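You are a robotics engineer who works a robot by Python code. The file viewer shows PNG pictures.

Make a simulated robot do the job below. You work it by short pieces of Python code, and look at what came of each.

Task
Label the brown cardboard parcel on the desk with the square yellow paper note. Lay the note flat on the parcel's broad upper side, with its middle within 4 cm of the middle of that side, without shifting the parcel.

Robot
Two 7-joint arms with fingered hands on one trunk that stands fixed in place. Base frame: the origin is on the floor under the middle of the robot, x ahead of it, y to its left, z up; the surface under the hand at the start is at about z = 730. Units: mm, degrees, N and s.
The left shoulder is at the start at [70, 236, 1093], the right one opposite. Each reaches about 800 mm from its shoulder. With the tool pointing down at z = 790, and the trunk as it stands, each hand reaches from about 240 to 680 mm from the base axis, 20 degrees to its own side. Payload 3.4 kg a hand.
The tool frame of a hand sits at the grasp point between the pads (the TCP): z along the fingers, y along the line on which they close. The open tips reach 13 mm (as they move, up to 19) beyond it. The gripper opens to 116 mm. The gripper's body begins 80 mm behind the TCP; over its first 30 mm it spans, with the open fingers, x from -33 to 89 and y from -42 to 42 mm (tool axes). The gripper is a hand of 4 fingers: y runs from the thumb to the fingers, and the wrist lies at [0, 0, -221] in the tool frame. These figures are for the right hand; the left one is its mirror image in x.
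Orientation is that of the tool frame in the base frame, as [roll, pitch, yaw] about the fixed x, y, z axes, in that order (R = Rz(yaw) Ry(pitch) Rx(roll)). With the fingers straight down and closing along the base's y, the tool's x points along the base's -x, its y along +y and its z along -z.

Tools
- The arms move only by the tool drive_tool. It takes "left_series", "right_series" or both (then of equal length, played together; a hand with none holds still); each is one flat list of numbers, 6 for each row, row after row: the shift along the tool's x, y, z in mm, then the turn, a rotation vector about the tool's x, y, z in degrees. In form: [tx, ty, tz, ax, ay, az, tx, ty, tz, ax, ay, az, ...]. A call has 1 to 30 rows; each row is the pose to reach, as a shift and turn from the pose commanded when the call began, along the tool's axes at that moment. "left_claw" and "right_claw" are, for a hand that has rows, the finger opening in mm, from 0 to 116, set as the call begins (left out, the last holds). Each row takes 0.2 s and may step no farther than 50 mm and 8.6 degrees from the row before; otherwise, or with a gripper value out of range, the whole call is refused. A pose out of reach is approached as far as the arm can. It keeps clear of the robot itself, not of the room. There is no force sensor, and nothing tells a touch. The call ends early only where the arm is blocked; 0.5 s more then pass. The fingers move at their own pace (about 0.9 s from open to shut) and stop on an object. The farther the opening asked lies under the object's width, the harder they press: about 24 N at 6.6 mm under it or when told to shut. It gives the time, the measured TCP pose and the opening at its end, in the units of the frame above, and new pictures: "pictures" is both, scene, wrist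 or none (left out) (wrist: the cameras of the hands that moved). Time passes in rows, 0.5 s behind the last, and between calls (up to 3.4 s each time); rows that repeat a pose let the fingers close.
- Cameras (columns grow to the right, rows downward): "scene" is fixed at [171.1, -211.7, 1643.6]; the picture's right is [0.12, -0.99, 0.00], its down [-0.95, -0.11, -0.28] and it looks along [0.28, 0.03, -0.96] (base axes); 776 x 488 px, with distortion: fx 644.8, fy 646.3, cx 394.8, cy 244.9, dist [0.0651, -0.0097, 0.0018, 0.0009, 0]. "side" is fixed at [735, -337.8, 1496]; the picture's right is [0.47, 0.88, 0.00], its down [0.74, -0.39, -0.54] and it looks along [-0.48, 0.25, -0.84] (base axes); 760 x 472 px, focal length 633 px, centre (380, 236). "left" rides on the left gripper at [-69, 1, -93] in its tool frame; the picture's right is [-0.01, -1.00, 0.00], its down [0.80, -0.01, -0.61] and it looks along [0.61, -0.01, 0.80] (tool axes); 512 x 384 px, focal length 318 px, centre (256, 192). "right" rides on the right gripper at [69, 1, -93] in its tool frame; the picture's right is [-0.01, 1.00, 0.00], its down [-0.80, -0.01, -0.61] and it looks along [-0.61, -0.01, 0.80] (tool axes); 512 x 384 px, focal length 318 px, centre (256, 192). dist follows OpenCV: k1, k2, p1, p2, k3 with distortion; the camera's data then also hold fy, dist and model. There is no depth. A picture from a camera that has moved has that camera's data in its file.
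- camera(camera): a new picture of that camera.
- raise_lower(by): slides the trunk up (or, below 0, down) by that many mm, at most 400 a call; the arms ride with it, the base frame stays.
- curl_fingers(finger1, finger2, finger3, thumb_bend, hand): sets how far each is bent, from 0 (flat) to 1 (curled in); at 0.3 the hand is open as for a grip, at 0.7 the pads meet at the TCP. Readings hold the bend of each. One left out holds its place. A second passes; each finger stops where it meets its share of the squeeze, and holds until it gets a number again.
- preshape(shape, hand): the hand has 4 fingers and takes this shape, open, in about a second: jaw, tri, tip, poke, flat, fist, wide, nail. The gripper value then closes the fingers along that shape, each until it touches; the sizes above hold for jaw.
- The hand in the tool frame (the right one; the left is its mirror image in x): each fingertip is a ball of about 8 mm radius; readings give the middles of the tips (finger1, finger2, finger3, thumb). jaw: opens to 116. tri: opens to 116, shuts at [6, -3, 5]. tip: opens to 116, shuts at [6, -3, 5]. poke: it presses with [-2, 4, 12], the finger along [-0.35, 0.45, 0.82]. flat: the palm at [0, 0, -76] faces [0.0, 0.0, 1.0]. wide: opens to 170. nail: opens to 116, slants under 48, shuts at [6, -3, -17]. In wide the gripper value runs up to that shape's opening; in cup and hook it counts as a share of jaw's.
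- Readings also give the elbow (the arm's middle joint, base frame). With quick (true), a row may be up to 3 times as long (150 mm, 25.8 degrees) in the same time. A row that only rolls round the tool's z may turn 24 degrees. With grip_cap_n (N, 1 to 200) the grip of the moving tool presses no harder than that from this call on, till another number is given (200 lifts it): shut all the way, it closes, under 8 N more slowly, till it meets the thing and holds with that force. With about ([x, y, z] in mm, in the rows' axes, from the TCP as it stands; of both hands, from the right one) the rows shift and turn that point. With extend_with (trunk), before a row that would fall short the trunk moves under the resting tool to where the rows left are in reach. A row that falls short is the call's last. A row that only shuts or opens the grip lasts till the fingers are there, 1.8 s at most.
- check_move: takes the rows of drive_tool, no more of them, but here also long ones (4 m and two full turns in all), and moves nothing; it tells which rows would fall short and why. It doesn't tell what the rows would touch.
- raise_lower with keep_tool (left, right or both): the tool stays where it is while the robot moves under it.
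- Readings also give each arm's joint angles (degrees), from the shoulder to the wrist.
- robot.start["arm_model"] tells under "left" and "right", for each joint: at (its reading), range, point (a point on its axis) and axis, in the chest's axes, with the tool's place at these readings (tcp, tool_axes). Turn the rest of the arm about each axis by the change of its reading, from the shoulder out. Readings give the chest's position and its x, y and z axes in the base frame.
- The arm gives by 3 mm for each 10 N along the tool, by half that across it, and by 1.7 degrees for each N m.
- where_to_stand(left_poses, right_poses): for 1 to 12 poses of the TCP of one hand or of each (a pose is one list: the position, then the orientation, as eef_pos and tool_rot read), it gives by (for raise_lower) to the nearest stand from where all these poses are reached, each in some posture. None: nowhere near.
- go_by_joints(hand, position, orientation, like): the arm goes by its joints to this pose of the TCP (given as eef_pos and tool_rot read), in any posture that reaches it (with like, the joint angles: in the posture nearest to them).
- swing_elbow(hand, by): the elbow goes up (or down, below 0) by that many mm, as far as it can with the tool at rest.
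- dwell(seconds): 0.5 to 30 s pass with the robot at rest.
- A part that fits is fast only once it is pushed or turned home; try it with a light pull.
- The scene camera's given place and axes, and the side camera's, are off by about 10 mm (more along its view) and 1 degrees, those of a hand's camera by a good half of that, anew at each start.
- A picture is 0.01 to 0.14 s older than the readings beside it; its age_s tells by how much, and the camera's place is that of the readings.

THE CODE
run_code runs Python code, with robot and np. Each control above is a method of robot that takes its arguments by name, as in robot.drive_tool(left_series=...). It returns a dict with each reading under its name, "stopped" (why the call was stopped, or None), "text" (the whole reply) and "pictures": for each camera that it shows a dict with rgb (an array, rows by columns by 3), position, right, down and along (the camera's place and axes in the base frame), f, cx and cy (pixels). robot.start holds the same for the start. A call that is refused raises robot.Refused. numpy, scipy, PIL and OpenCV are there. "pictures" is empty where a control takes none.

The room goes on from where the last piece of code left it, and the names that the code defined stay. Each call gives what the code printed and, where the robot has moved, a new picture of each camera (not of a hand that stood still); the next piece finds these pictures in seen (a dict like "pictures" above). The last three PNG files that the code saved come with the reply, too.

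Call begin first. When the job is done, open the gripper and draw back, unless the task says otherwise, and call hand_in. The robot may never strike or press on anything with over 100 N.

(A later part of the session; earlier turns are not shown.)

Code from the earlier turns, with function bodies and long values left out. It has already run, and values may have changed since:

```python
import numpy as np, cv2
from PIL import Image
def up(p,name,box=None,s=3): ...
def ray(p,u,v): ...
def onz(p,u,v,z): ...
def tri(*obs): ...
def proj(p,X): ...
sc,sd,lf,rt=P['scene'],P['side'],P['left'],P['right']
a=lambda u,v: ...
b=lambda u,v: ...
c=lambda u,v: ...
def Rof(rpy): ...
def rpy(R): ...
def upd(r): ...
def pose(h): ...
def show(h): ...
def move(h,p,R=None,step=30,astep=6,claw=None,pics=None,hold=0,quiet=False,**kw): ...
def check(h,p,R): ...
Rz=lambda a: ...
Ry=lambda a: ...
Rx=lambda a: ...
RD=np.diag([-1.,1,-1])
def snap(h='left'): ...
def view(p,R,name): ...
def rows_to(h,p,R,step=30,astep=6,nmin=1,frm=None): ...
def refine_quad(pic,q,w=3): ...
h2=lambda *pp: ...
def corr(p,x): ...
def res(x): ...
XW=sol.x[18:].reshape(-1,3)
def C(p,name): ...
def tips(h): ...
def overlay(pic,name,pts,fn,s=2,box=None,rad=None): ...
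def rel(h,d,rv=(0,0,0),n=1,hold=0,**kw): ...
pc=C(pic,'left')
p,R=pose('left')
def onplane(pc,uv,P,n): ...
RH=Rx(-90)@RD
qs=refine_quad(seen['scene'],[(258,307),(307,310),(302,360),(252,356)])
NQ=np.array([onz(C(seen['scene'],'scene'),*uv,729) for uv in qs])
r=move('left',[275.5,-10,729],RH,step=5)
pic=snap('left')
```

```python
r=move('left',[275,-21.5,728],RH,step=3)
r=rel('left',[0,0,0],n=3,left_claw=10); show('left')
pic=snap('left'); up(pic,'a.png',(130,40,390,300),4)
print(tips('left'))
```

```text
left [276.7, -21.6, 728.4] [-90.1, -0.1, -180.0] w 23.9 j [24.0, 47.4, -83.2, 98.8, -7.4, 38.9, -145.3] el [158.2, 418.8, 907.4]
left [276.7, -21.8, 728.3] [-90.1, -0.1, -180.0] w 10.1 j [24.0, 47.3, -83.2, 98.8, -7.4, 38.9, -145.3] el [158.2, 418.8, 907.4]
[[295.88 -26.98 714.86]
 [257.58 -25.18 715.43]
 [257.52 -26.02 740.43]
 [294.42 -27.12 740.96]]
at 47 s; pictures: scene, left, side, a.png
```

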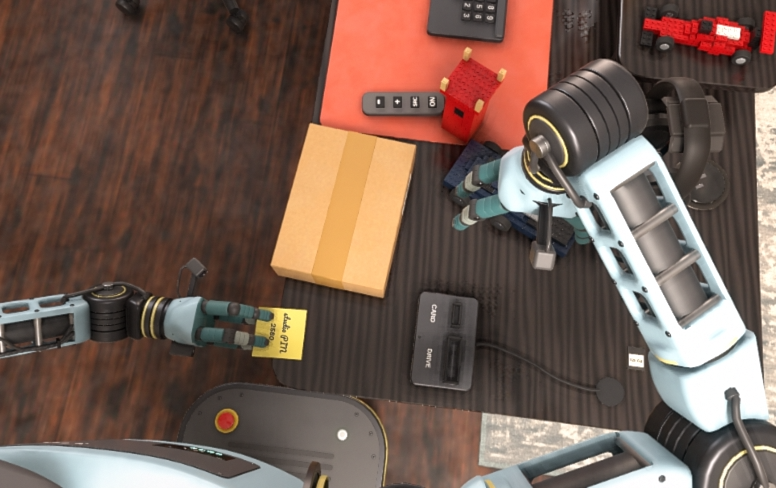

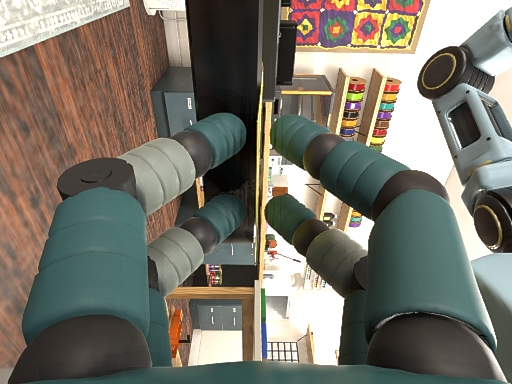

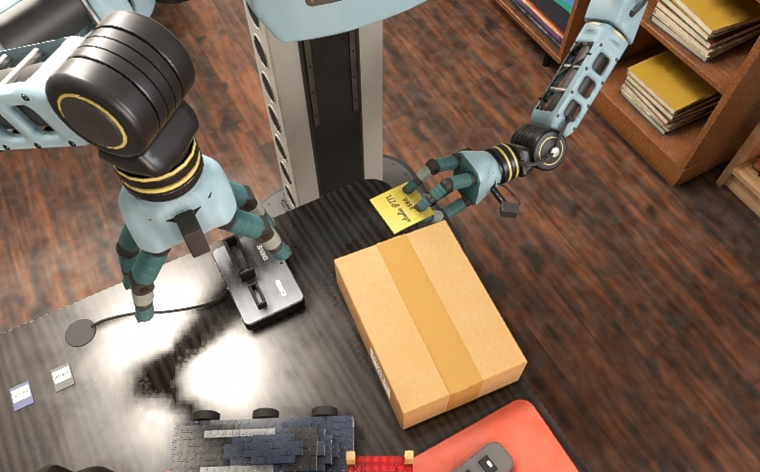

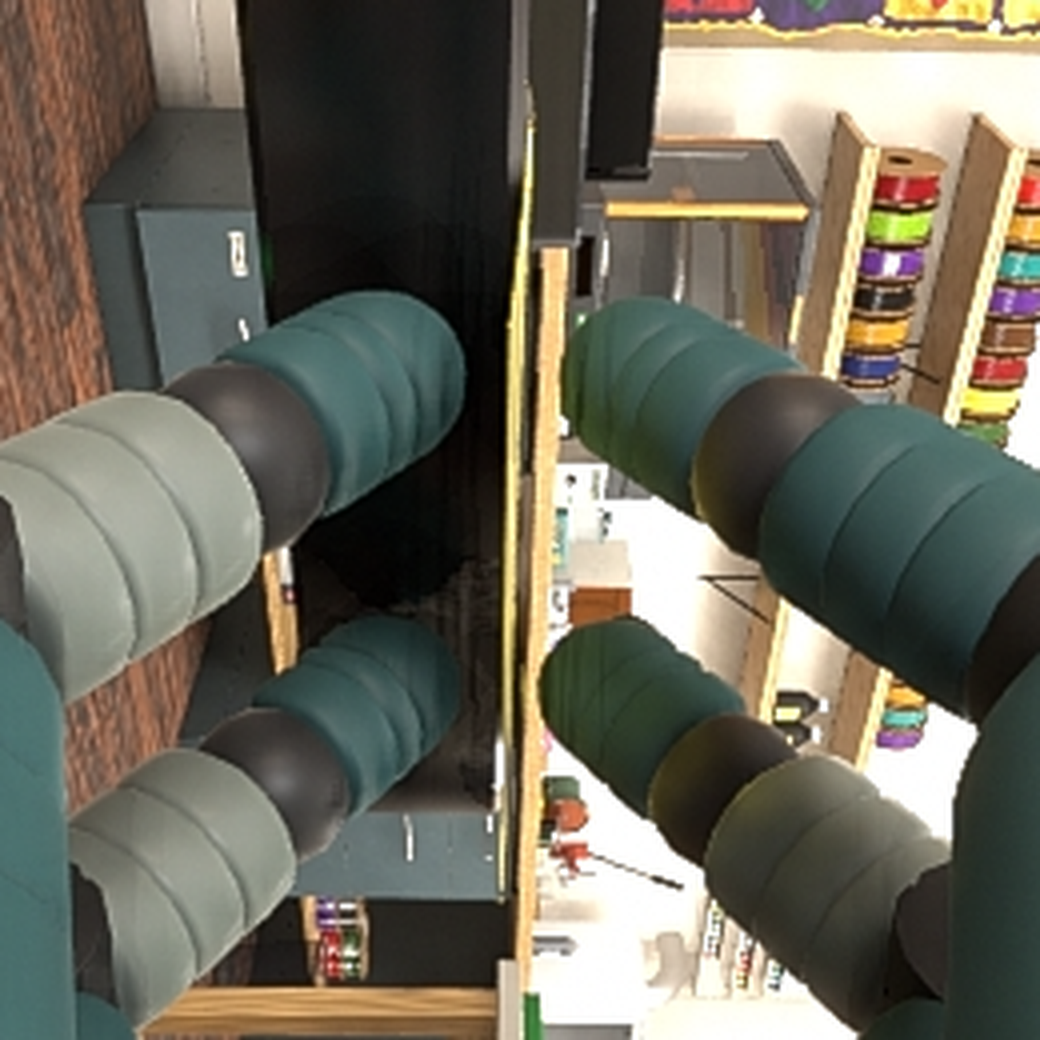

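```python
r=rel('left',[0,0,0.8],n=1,hold=5,left_claw=0,grip_cap_n=8); show('left'); print(tips('left'))
pic=snap('left'); up(pic,'a.png',(130,40,390,300),4)
r=rel('left',[0,0,20],n=6,hold=1); show('left'); print(tips('left'))
pic=snap('left'); up(pic,'b.png',(130,40,390,300),4)
```

```text
left [276.8, -23.1, 730.4] [-90.1, -0.1, -180.0] w 0.0 j [24.0, 47.4, -83.2, 99.0, -7.4, 38.7, -145.2] el [158.2, 418.8, 907.4]
[[296.48 -29.18 720.75]
 [257.59 -28.99 723.02]
 [257.71 -29.01 737.82]
 [295.61 -29.81 736.86]]
left [275.6, -21.9, 749.6] [-89.7, -0.1, -180.0] w 0.0 j [24.7, 49.7, -82.7, 103.6, -7.6, 36.9, -143.6] el [155.6, 426.1, 916.7]
[[295.28 -28.05 740.  ]
 [256.39 -27.84 742.26]
 [256.51 -27.76 757.06]
 [294.41 -28.57 756.1 ]]
at 50 s; pictures: scene, left, side, a.png, b.png
```

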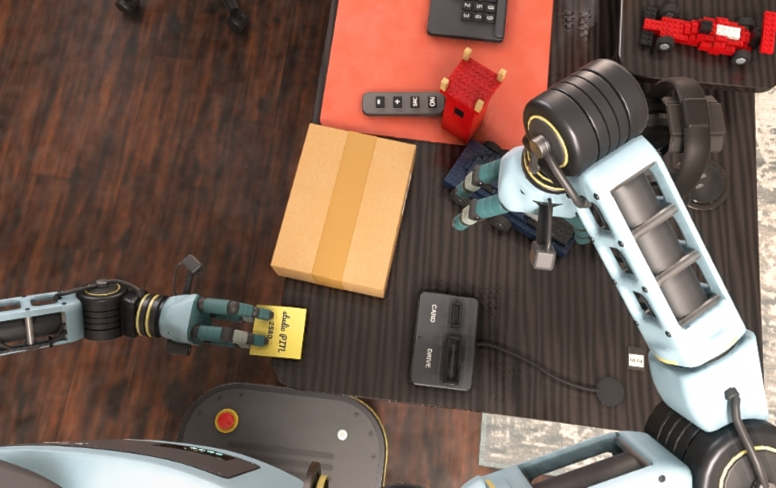

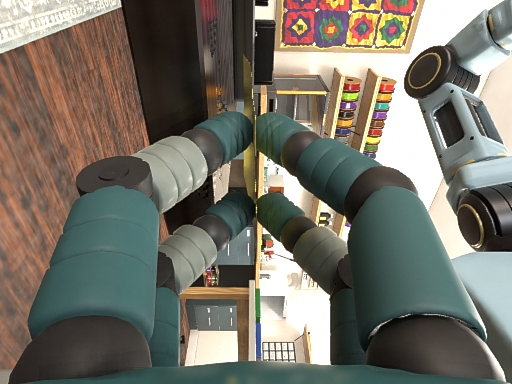

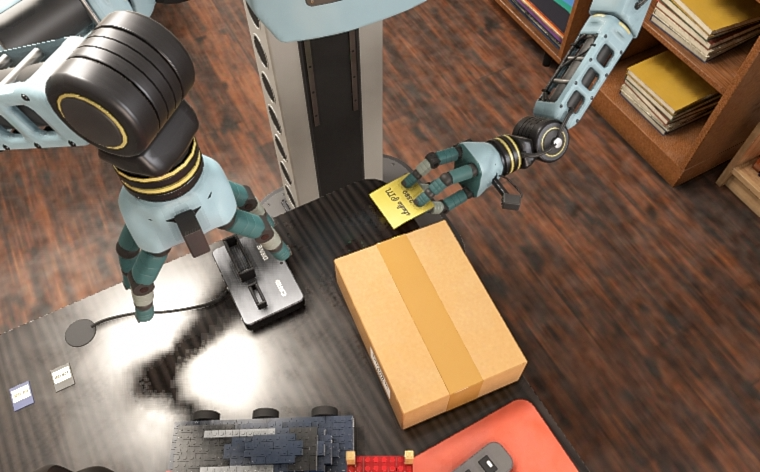

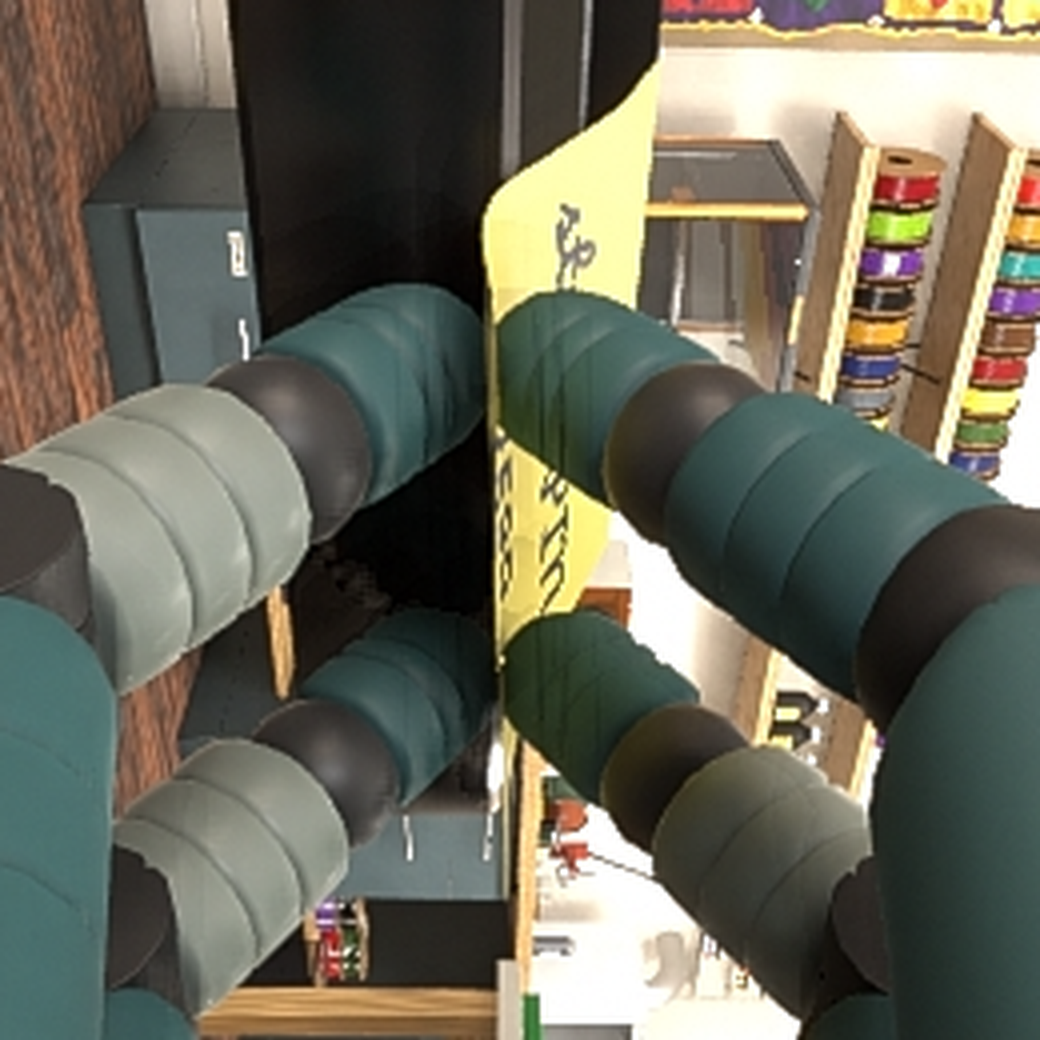

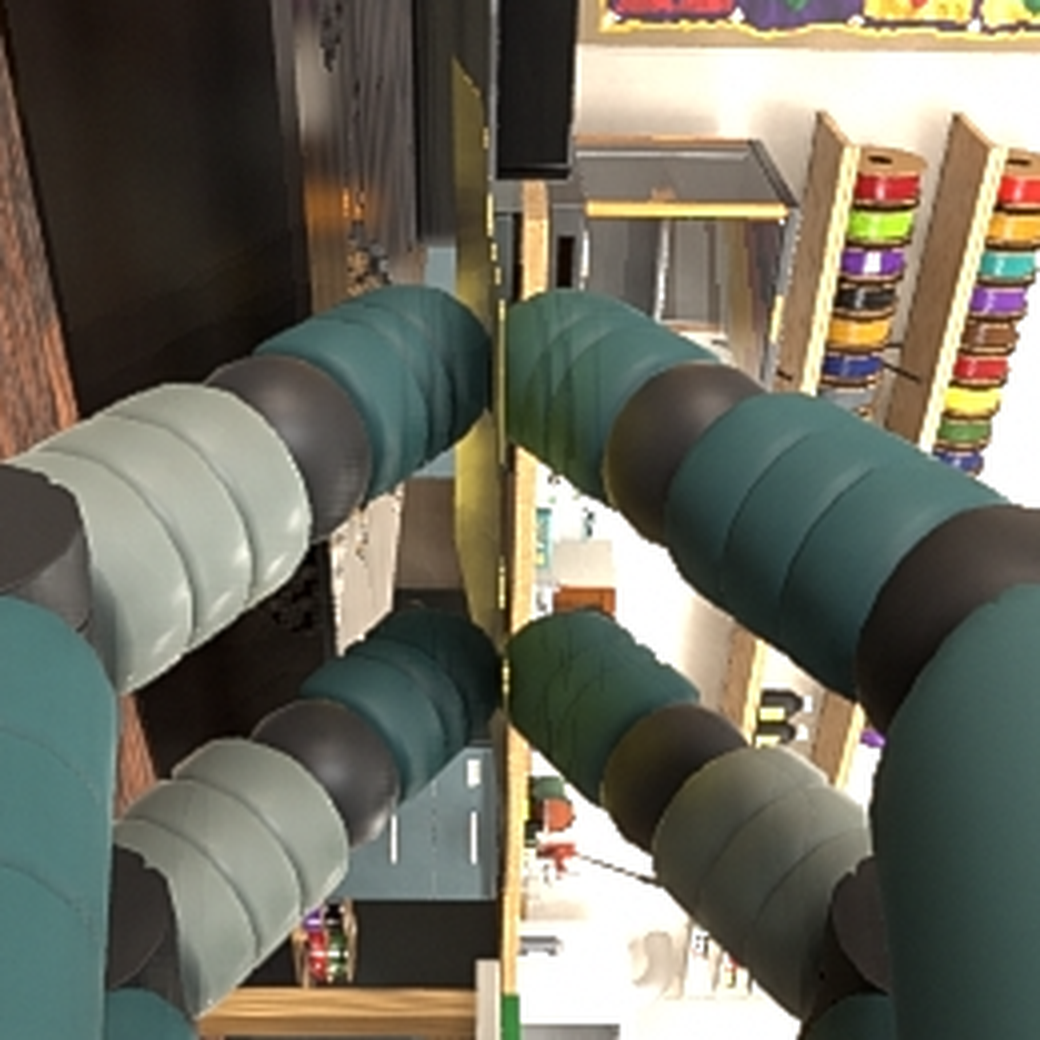

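```python
BC=XW[4:8].mean(0); yaw=-5.4
RP=Rz(yaw)@Rx(36)@RH
Pp=BC+Rz(yaw)@np.array([0,11.,0]); print(BC,Pp)
r=move('left',[275,-22,880],RH,step=15)
print(check('left',[Pp[0],Pp[1],880],RP))
r=move('left',[Pp[0],Pp[1],880],RP,step=14,astep=3)
r=move('left',[Pp[0],Pp[1],850],RP,step=8,hold=1)
pic=snap('left'); up(pic,'a.png',None,2)
```

```text
[ 460.68 -119.21  788.98] [ 461.72 -108.26  788.98]
left [276.7, -22.4, 880.2] [-90.2, -0.1, -179.8] w 0.0 j [37.1, 63.0, -82.9, 130.1, -8.0, 23.2, -129.2] el [166.1, 467.8, 977.8]
every row is in reach
left fingertips at the last pose, as now bent (base frame): [[479.0, -110.0, 870.0], [441.0, -108.0, 871.0], [440.0, -116.0, 883.0], [477.0, -119.0, 882.0]]
left [460.1, -109.6, 880.1] [-126.0, 0.2, 174.5] w 0.0 j [102.0, 21.0, -119.3, 91.5, -19.0, 28.2, -75.4] el [332.4, 311.8, 1132.8]
left [461.2, -107.5, 851.4] [-126.1, 0.0, 174.6] w 0.0 j [97.4, 20.5, -119.1, 89.2, -20.2, 27.5, -78.0] el [333.5, 307.9, 1112.5]
at 57 s; pictures: scene, left, side, a.png
```

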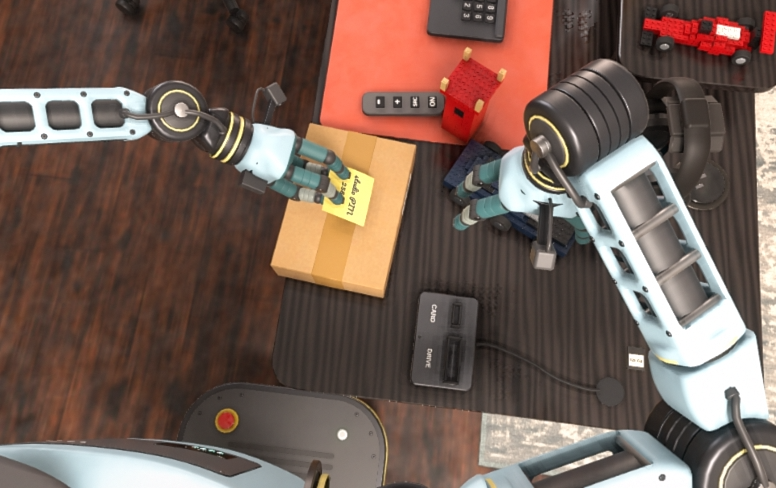

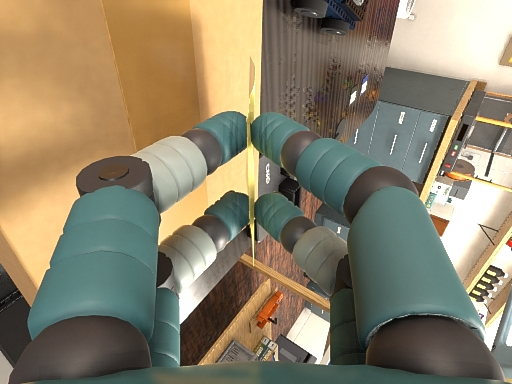

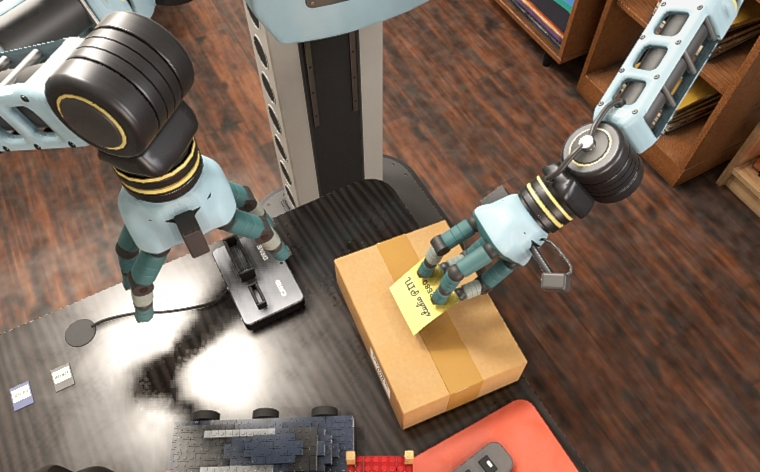

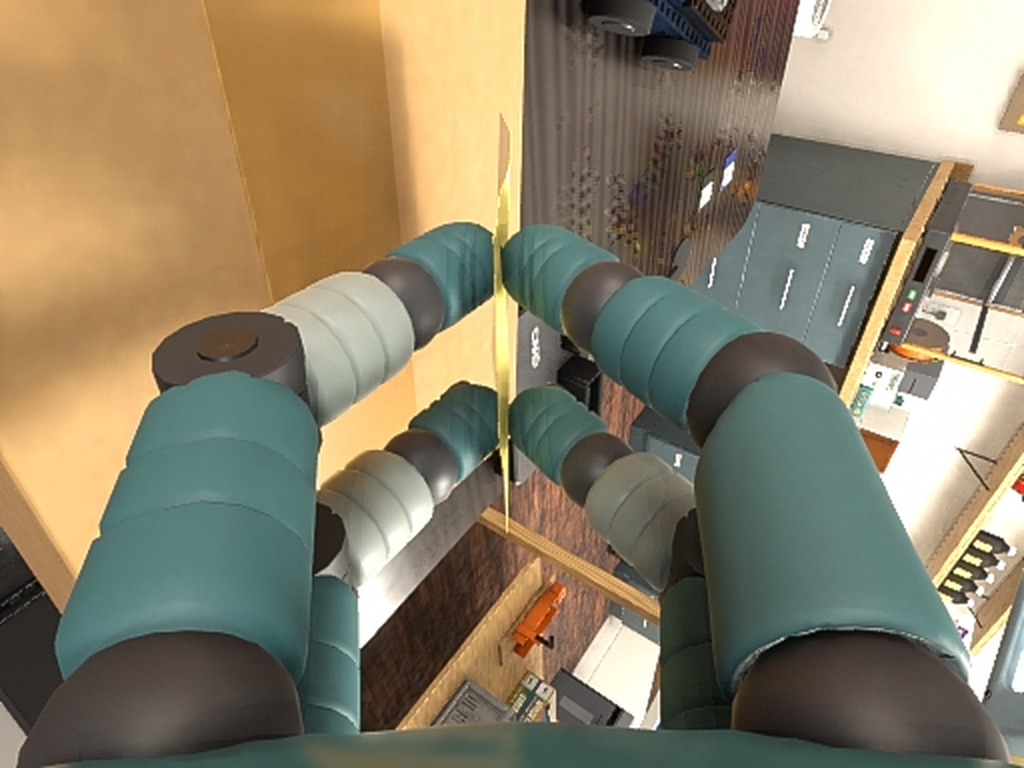

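```python
r=move('left',[Pp[0],Pp[1]-1,830],RP,step=4,hold=1)
pic=snap('left'); up(pic,'a.png',None,2)
r=move('left',[Pp[0],Pp[1]-1,822],RP,step=2,hold=1)
pic=snap('left'); up(pic,'b.png',None,2)
up(snap('side'),'c.png',(320,190,580,440),4)
```

```text
left [463.7, -109.5, 828.3] [-126.1, 0.0, 174.6] w 0.0 j [93.6, 19.4, -118.9, 86.7, -20.8, 26.9, -80.2] el [338.9, 303.9, 1096.4]
left [460.8, -110.1, 822.8] [-125.7, 0.2, 174.5] w 0.0 j [92.2, 19.6, -118.5, 86.5, -21.0, 26.5, -81.2] el [332.5, 306.1, 1093.9]
at 60 s; pictures: scene, left, side, a.png, b.png, c.png
```

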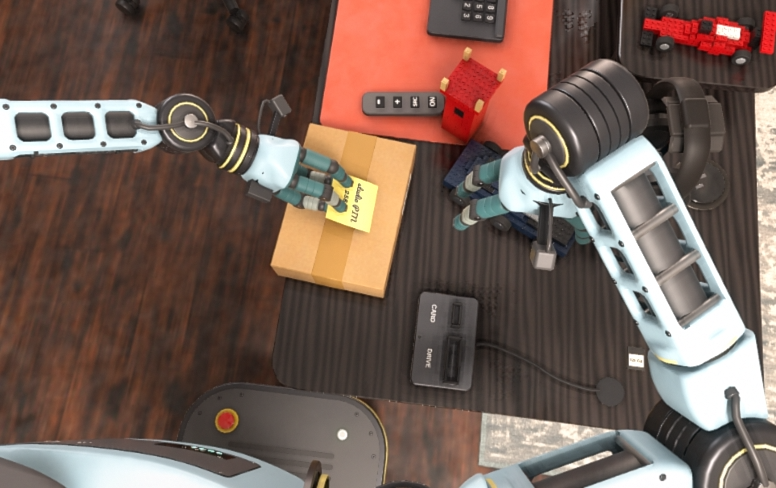

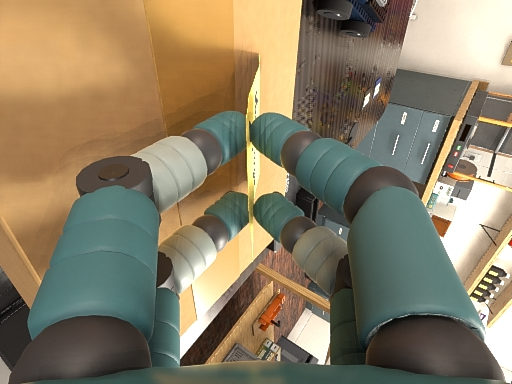

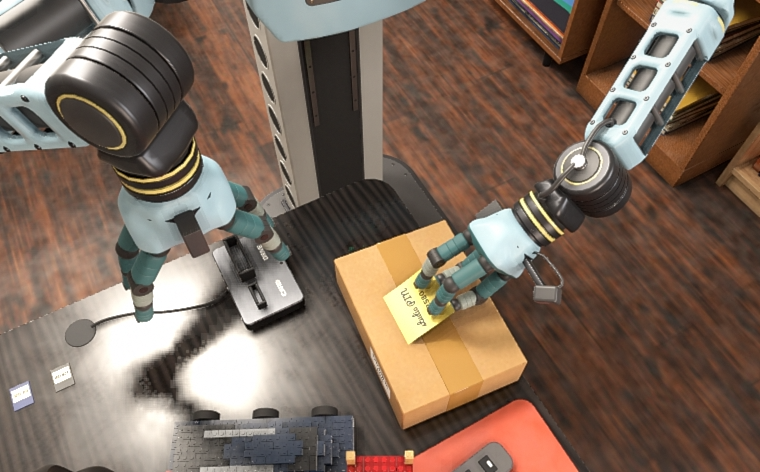

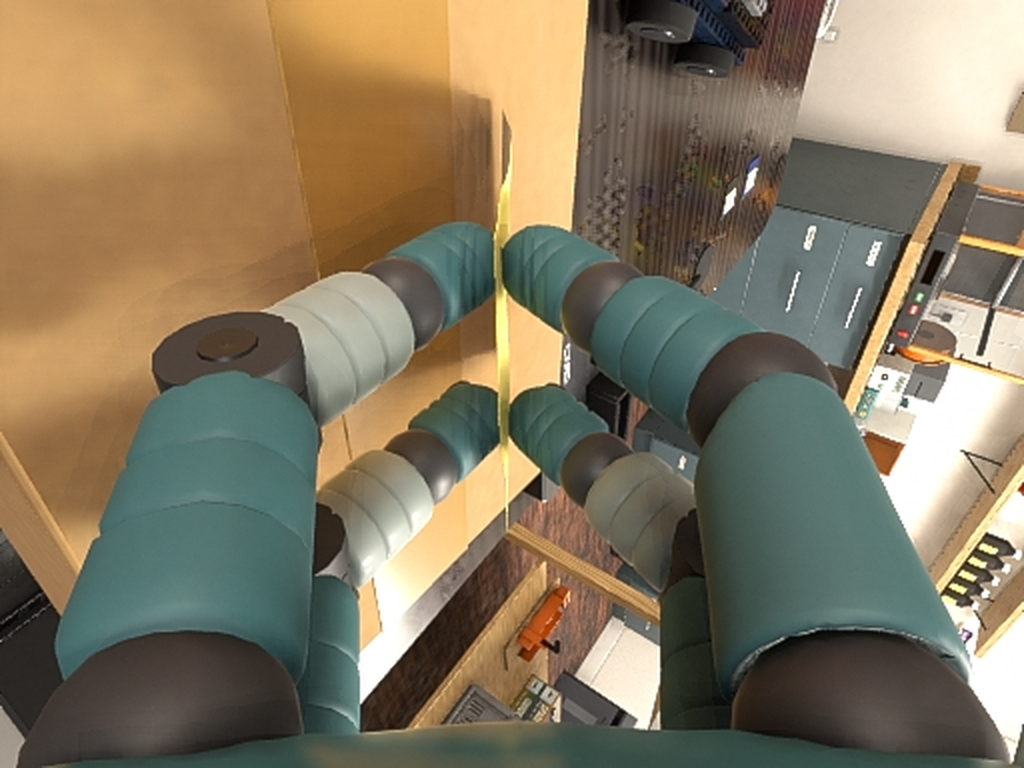

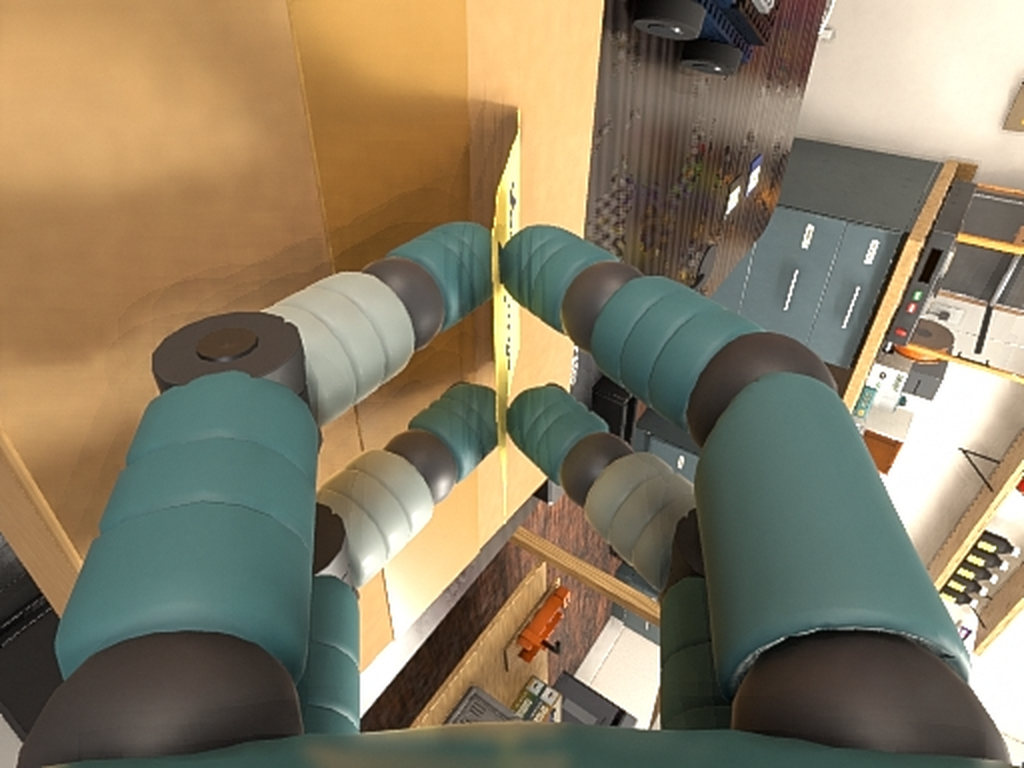

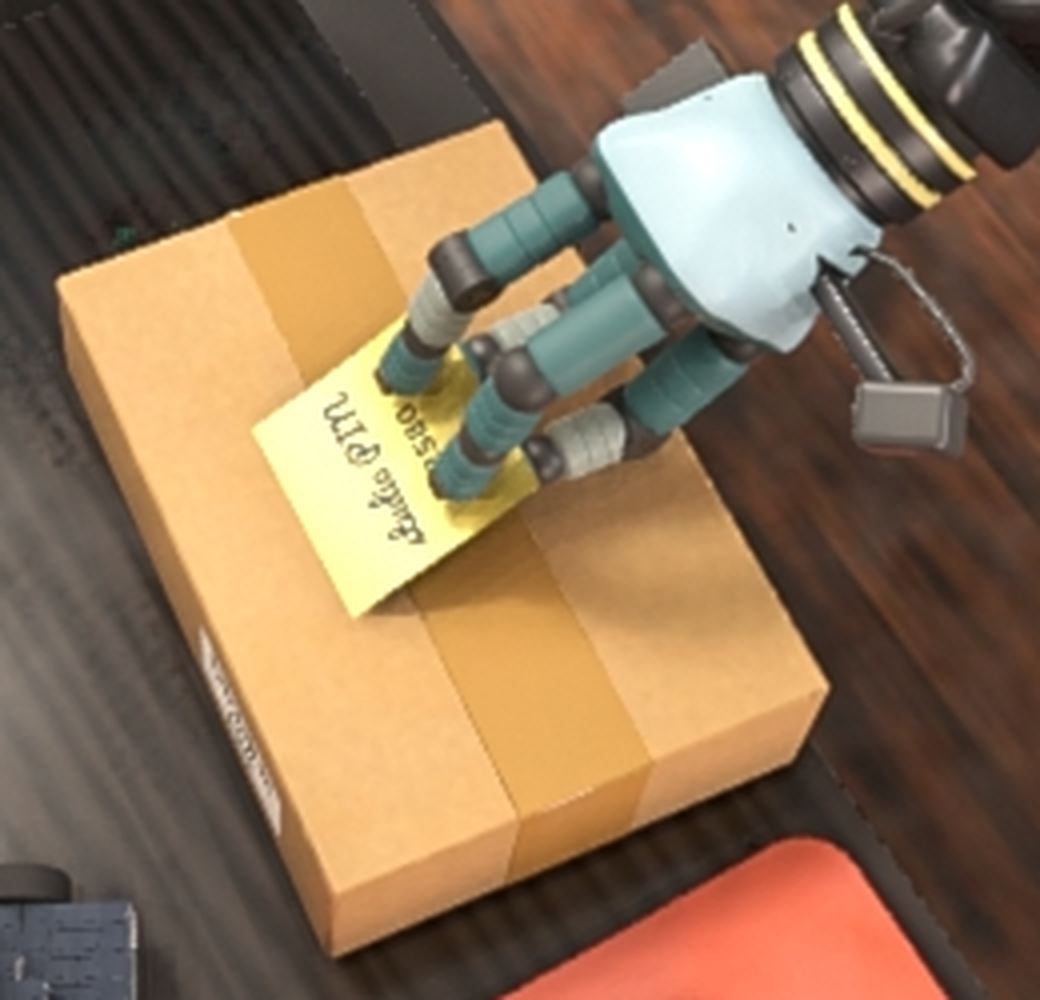

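```python
r=rel('left',[0,0,1],n=1,hold=4,left_claw=14); show('left'); print(tips('left'))
pic=snap('left'); up(pic,'a.png',None,2)
r=rel('left',Rz(yaw)@np.array([0,10,0.]),n=3,hold=1); show('left')
pic=snap('left'); up(pic,'b.png',None,2)
up(snap('side'),'c.png',(320,190,580,440),4)
```

```text
left [459.7, -110.1, 824.0] [-125.7, 0.2, 174.5] w 16.0 j [92.3, 19.6, -118.5, 86.7, -21.0, 26.5, -81.1] el [332.5, 306.1, 1093.9]
[[ 479.46 -106.84  809.04]
 [ 442.17 -102.75  809.76]
 [ 439.97 -120.53  834.33]
 [ 476.01 -124.    834.45]]
left [460.7, -99.8, 822.9] [-125.7, 0.2, 174.5] w 15.7 j [92.3, 21.4, -118.5, 87.6, -21.4, 27.0, -81.6] el [334.7, 311.4, 1090.7]
at 62 s; pictures: scene, left, side, a.png, b.png, c.png
```

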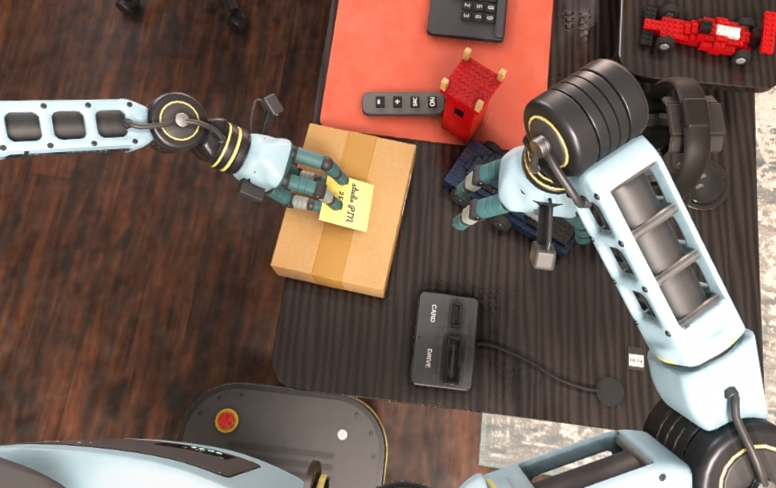

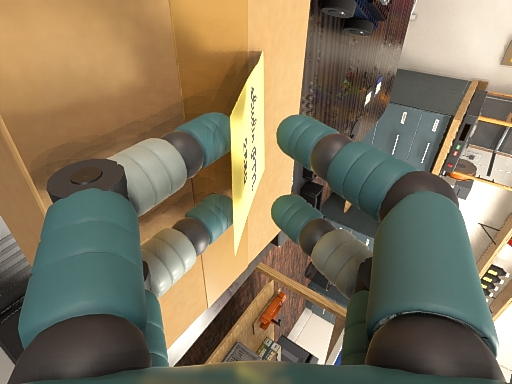

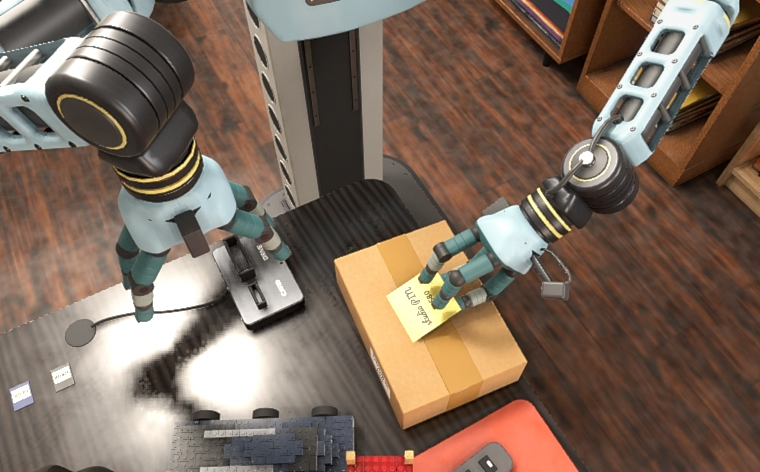

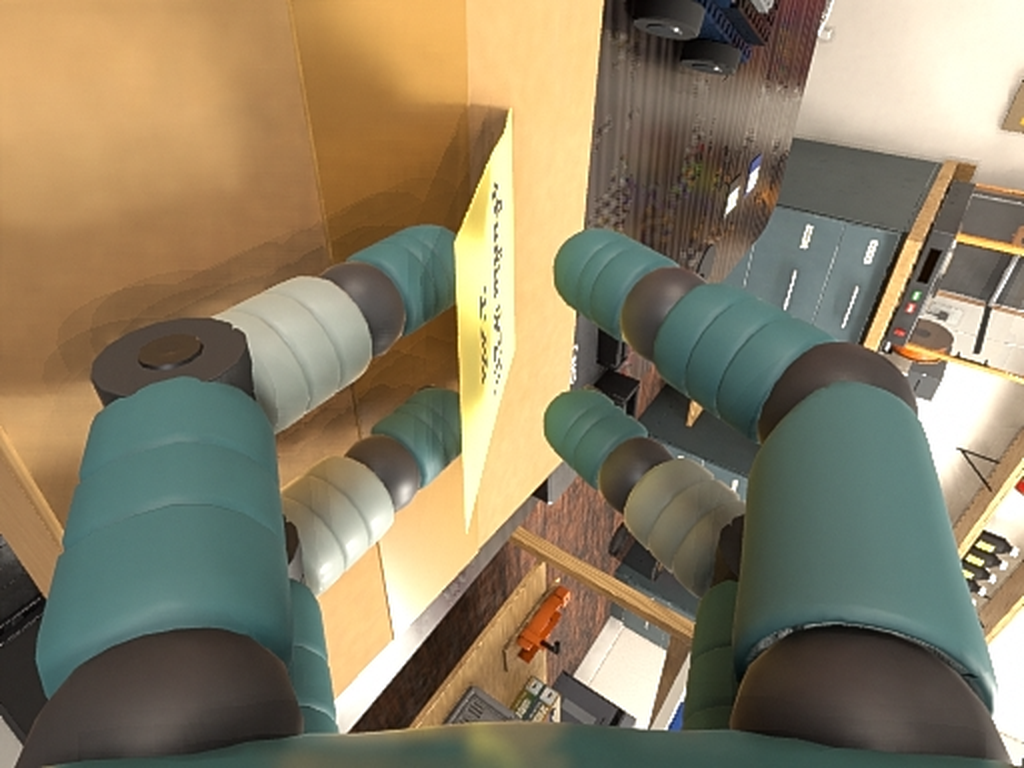

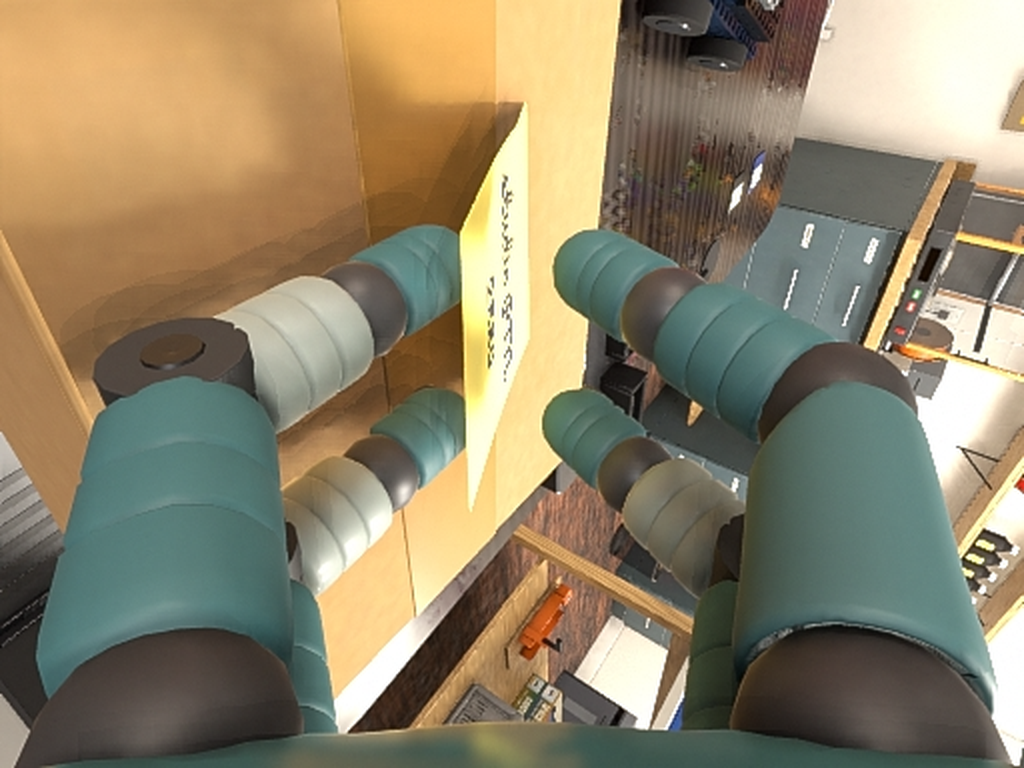

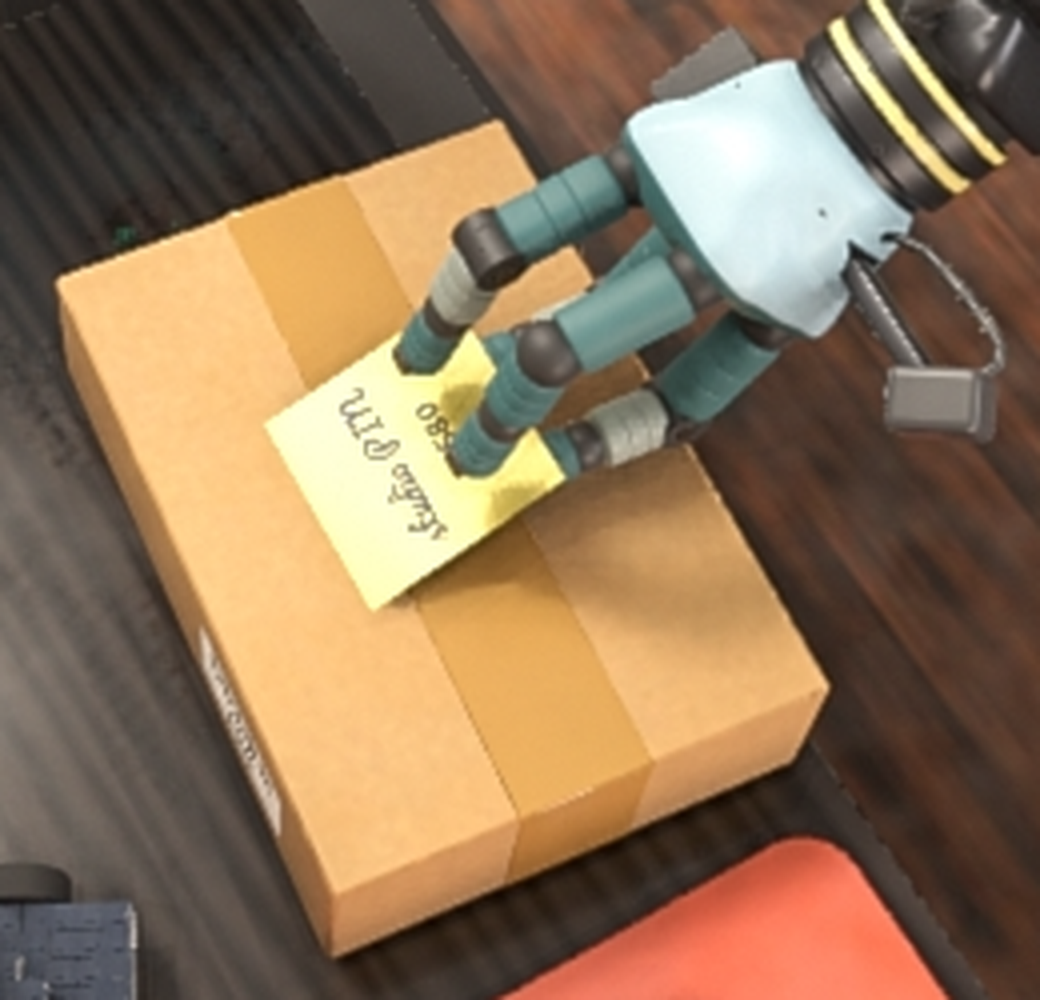

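```python
r=rel('left',Rz(yaw)@np.array([0,20,8.]),n=4,hold=1); show('left')
pic=snap('left'); up(pic,'b.png',None,2)
up(snap('side'),'c.png',(320,190,580,440),4)
```

```text
left [463.5, -77.8, 832.7] [-125.7, 0.2, 174.5] w 15.7 j [95.3, 25.0, -120.2, 90.5, -18.8, 28.4, -83.7] el [329.0, 328.6, 1100.8]
at 65 s; pictures: scene, left, side, b.png, c.png
```

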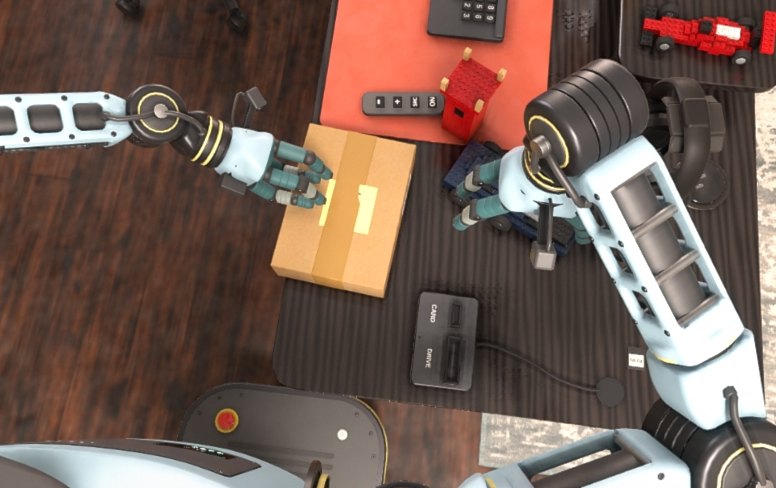

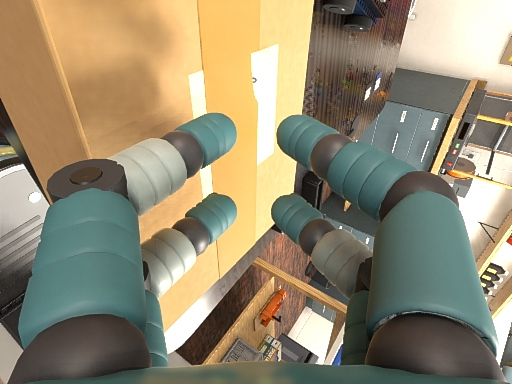

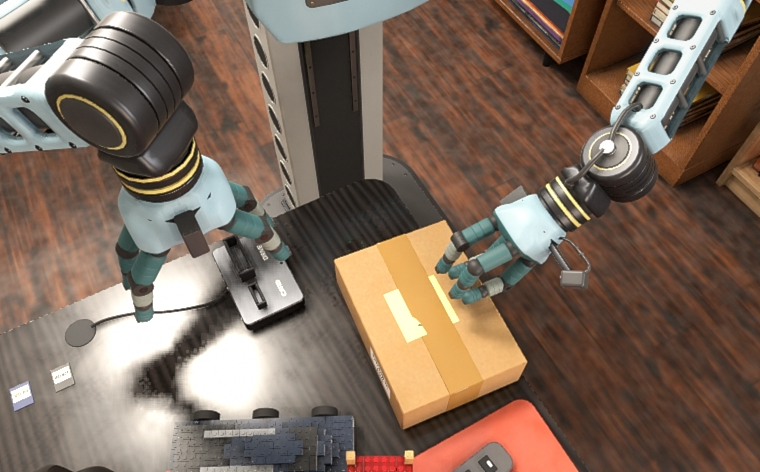

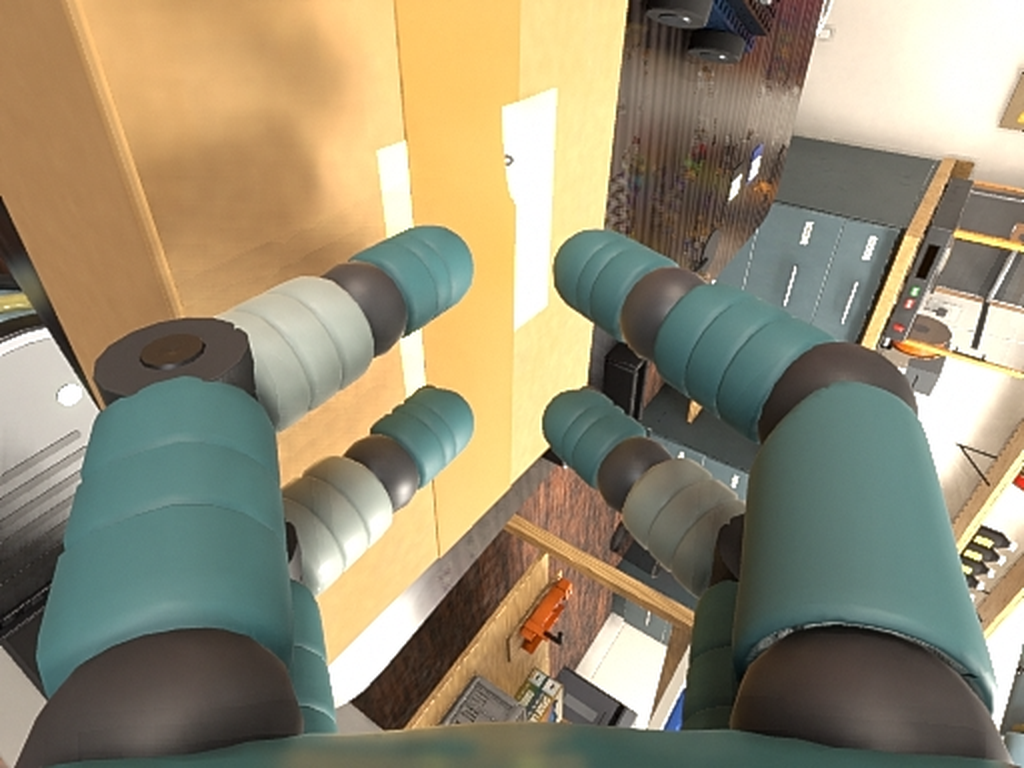

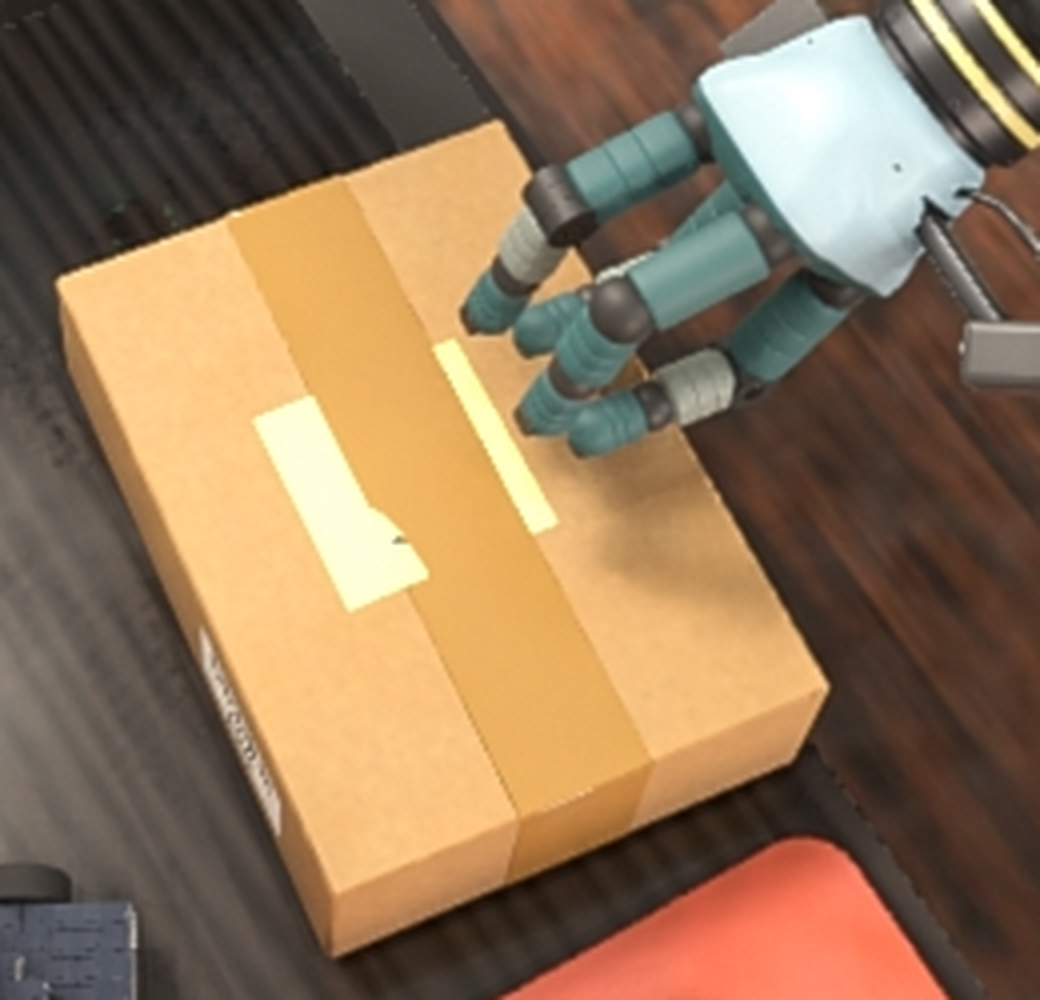

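```python
p,R=pose('left')
r=move('left',p+np.array([0,50,70]),RP,step=15)
r=move('left',[450,40,960],Rz(90)@Rz(-90)@Rx(60)@RH,step=20,astep=4,claw=116,grip_cap_n=200)
upd(robot.dwell(seconds=3))
s1=snap('scene'); d1=snap('side'); l1=snap('left')
up(s1,'a.png',(250,100,440,310),5); up(d1,'b.png',(320,190,580,440),4)
Image.fromarray(np.clip(np.abs(s1['rgb'].astype(int)-sc['rgb'].astype(int))*3,0,255).astype(np.uint8)).save('c.png')
```

```text
left [461.7, -27.9, 901.0] [-126.2, -0.3, 174.7] w 15.7 j [106.7, 35.3, -121.3, 99.0, -19.9, 35.1, -78.1] el [301.6, 375.1, 1147.6]
left [451.5, 39.4, 960.5] [-149.7, 0.2, -180.0] w 116.0 j [131.9, 35.0, -129.3, 106.5, -36.9, 47.9, -47.6] el [258.4, 375.3, 1238.3]
at 71 s; pictures: scene, left, side, a.png, b.png, c.png
```

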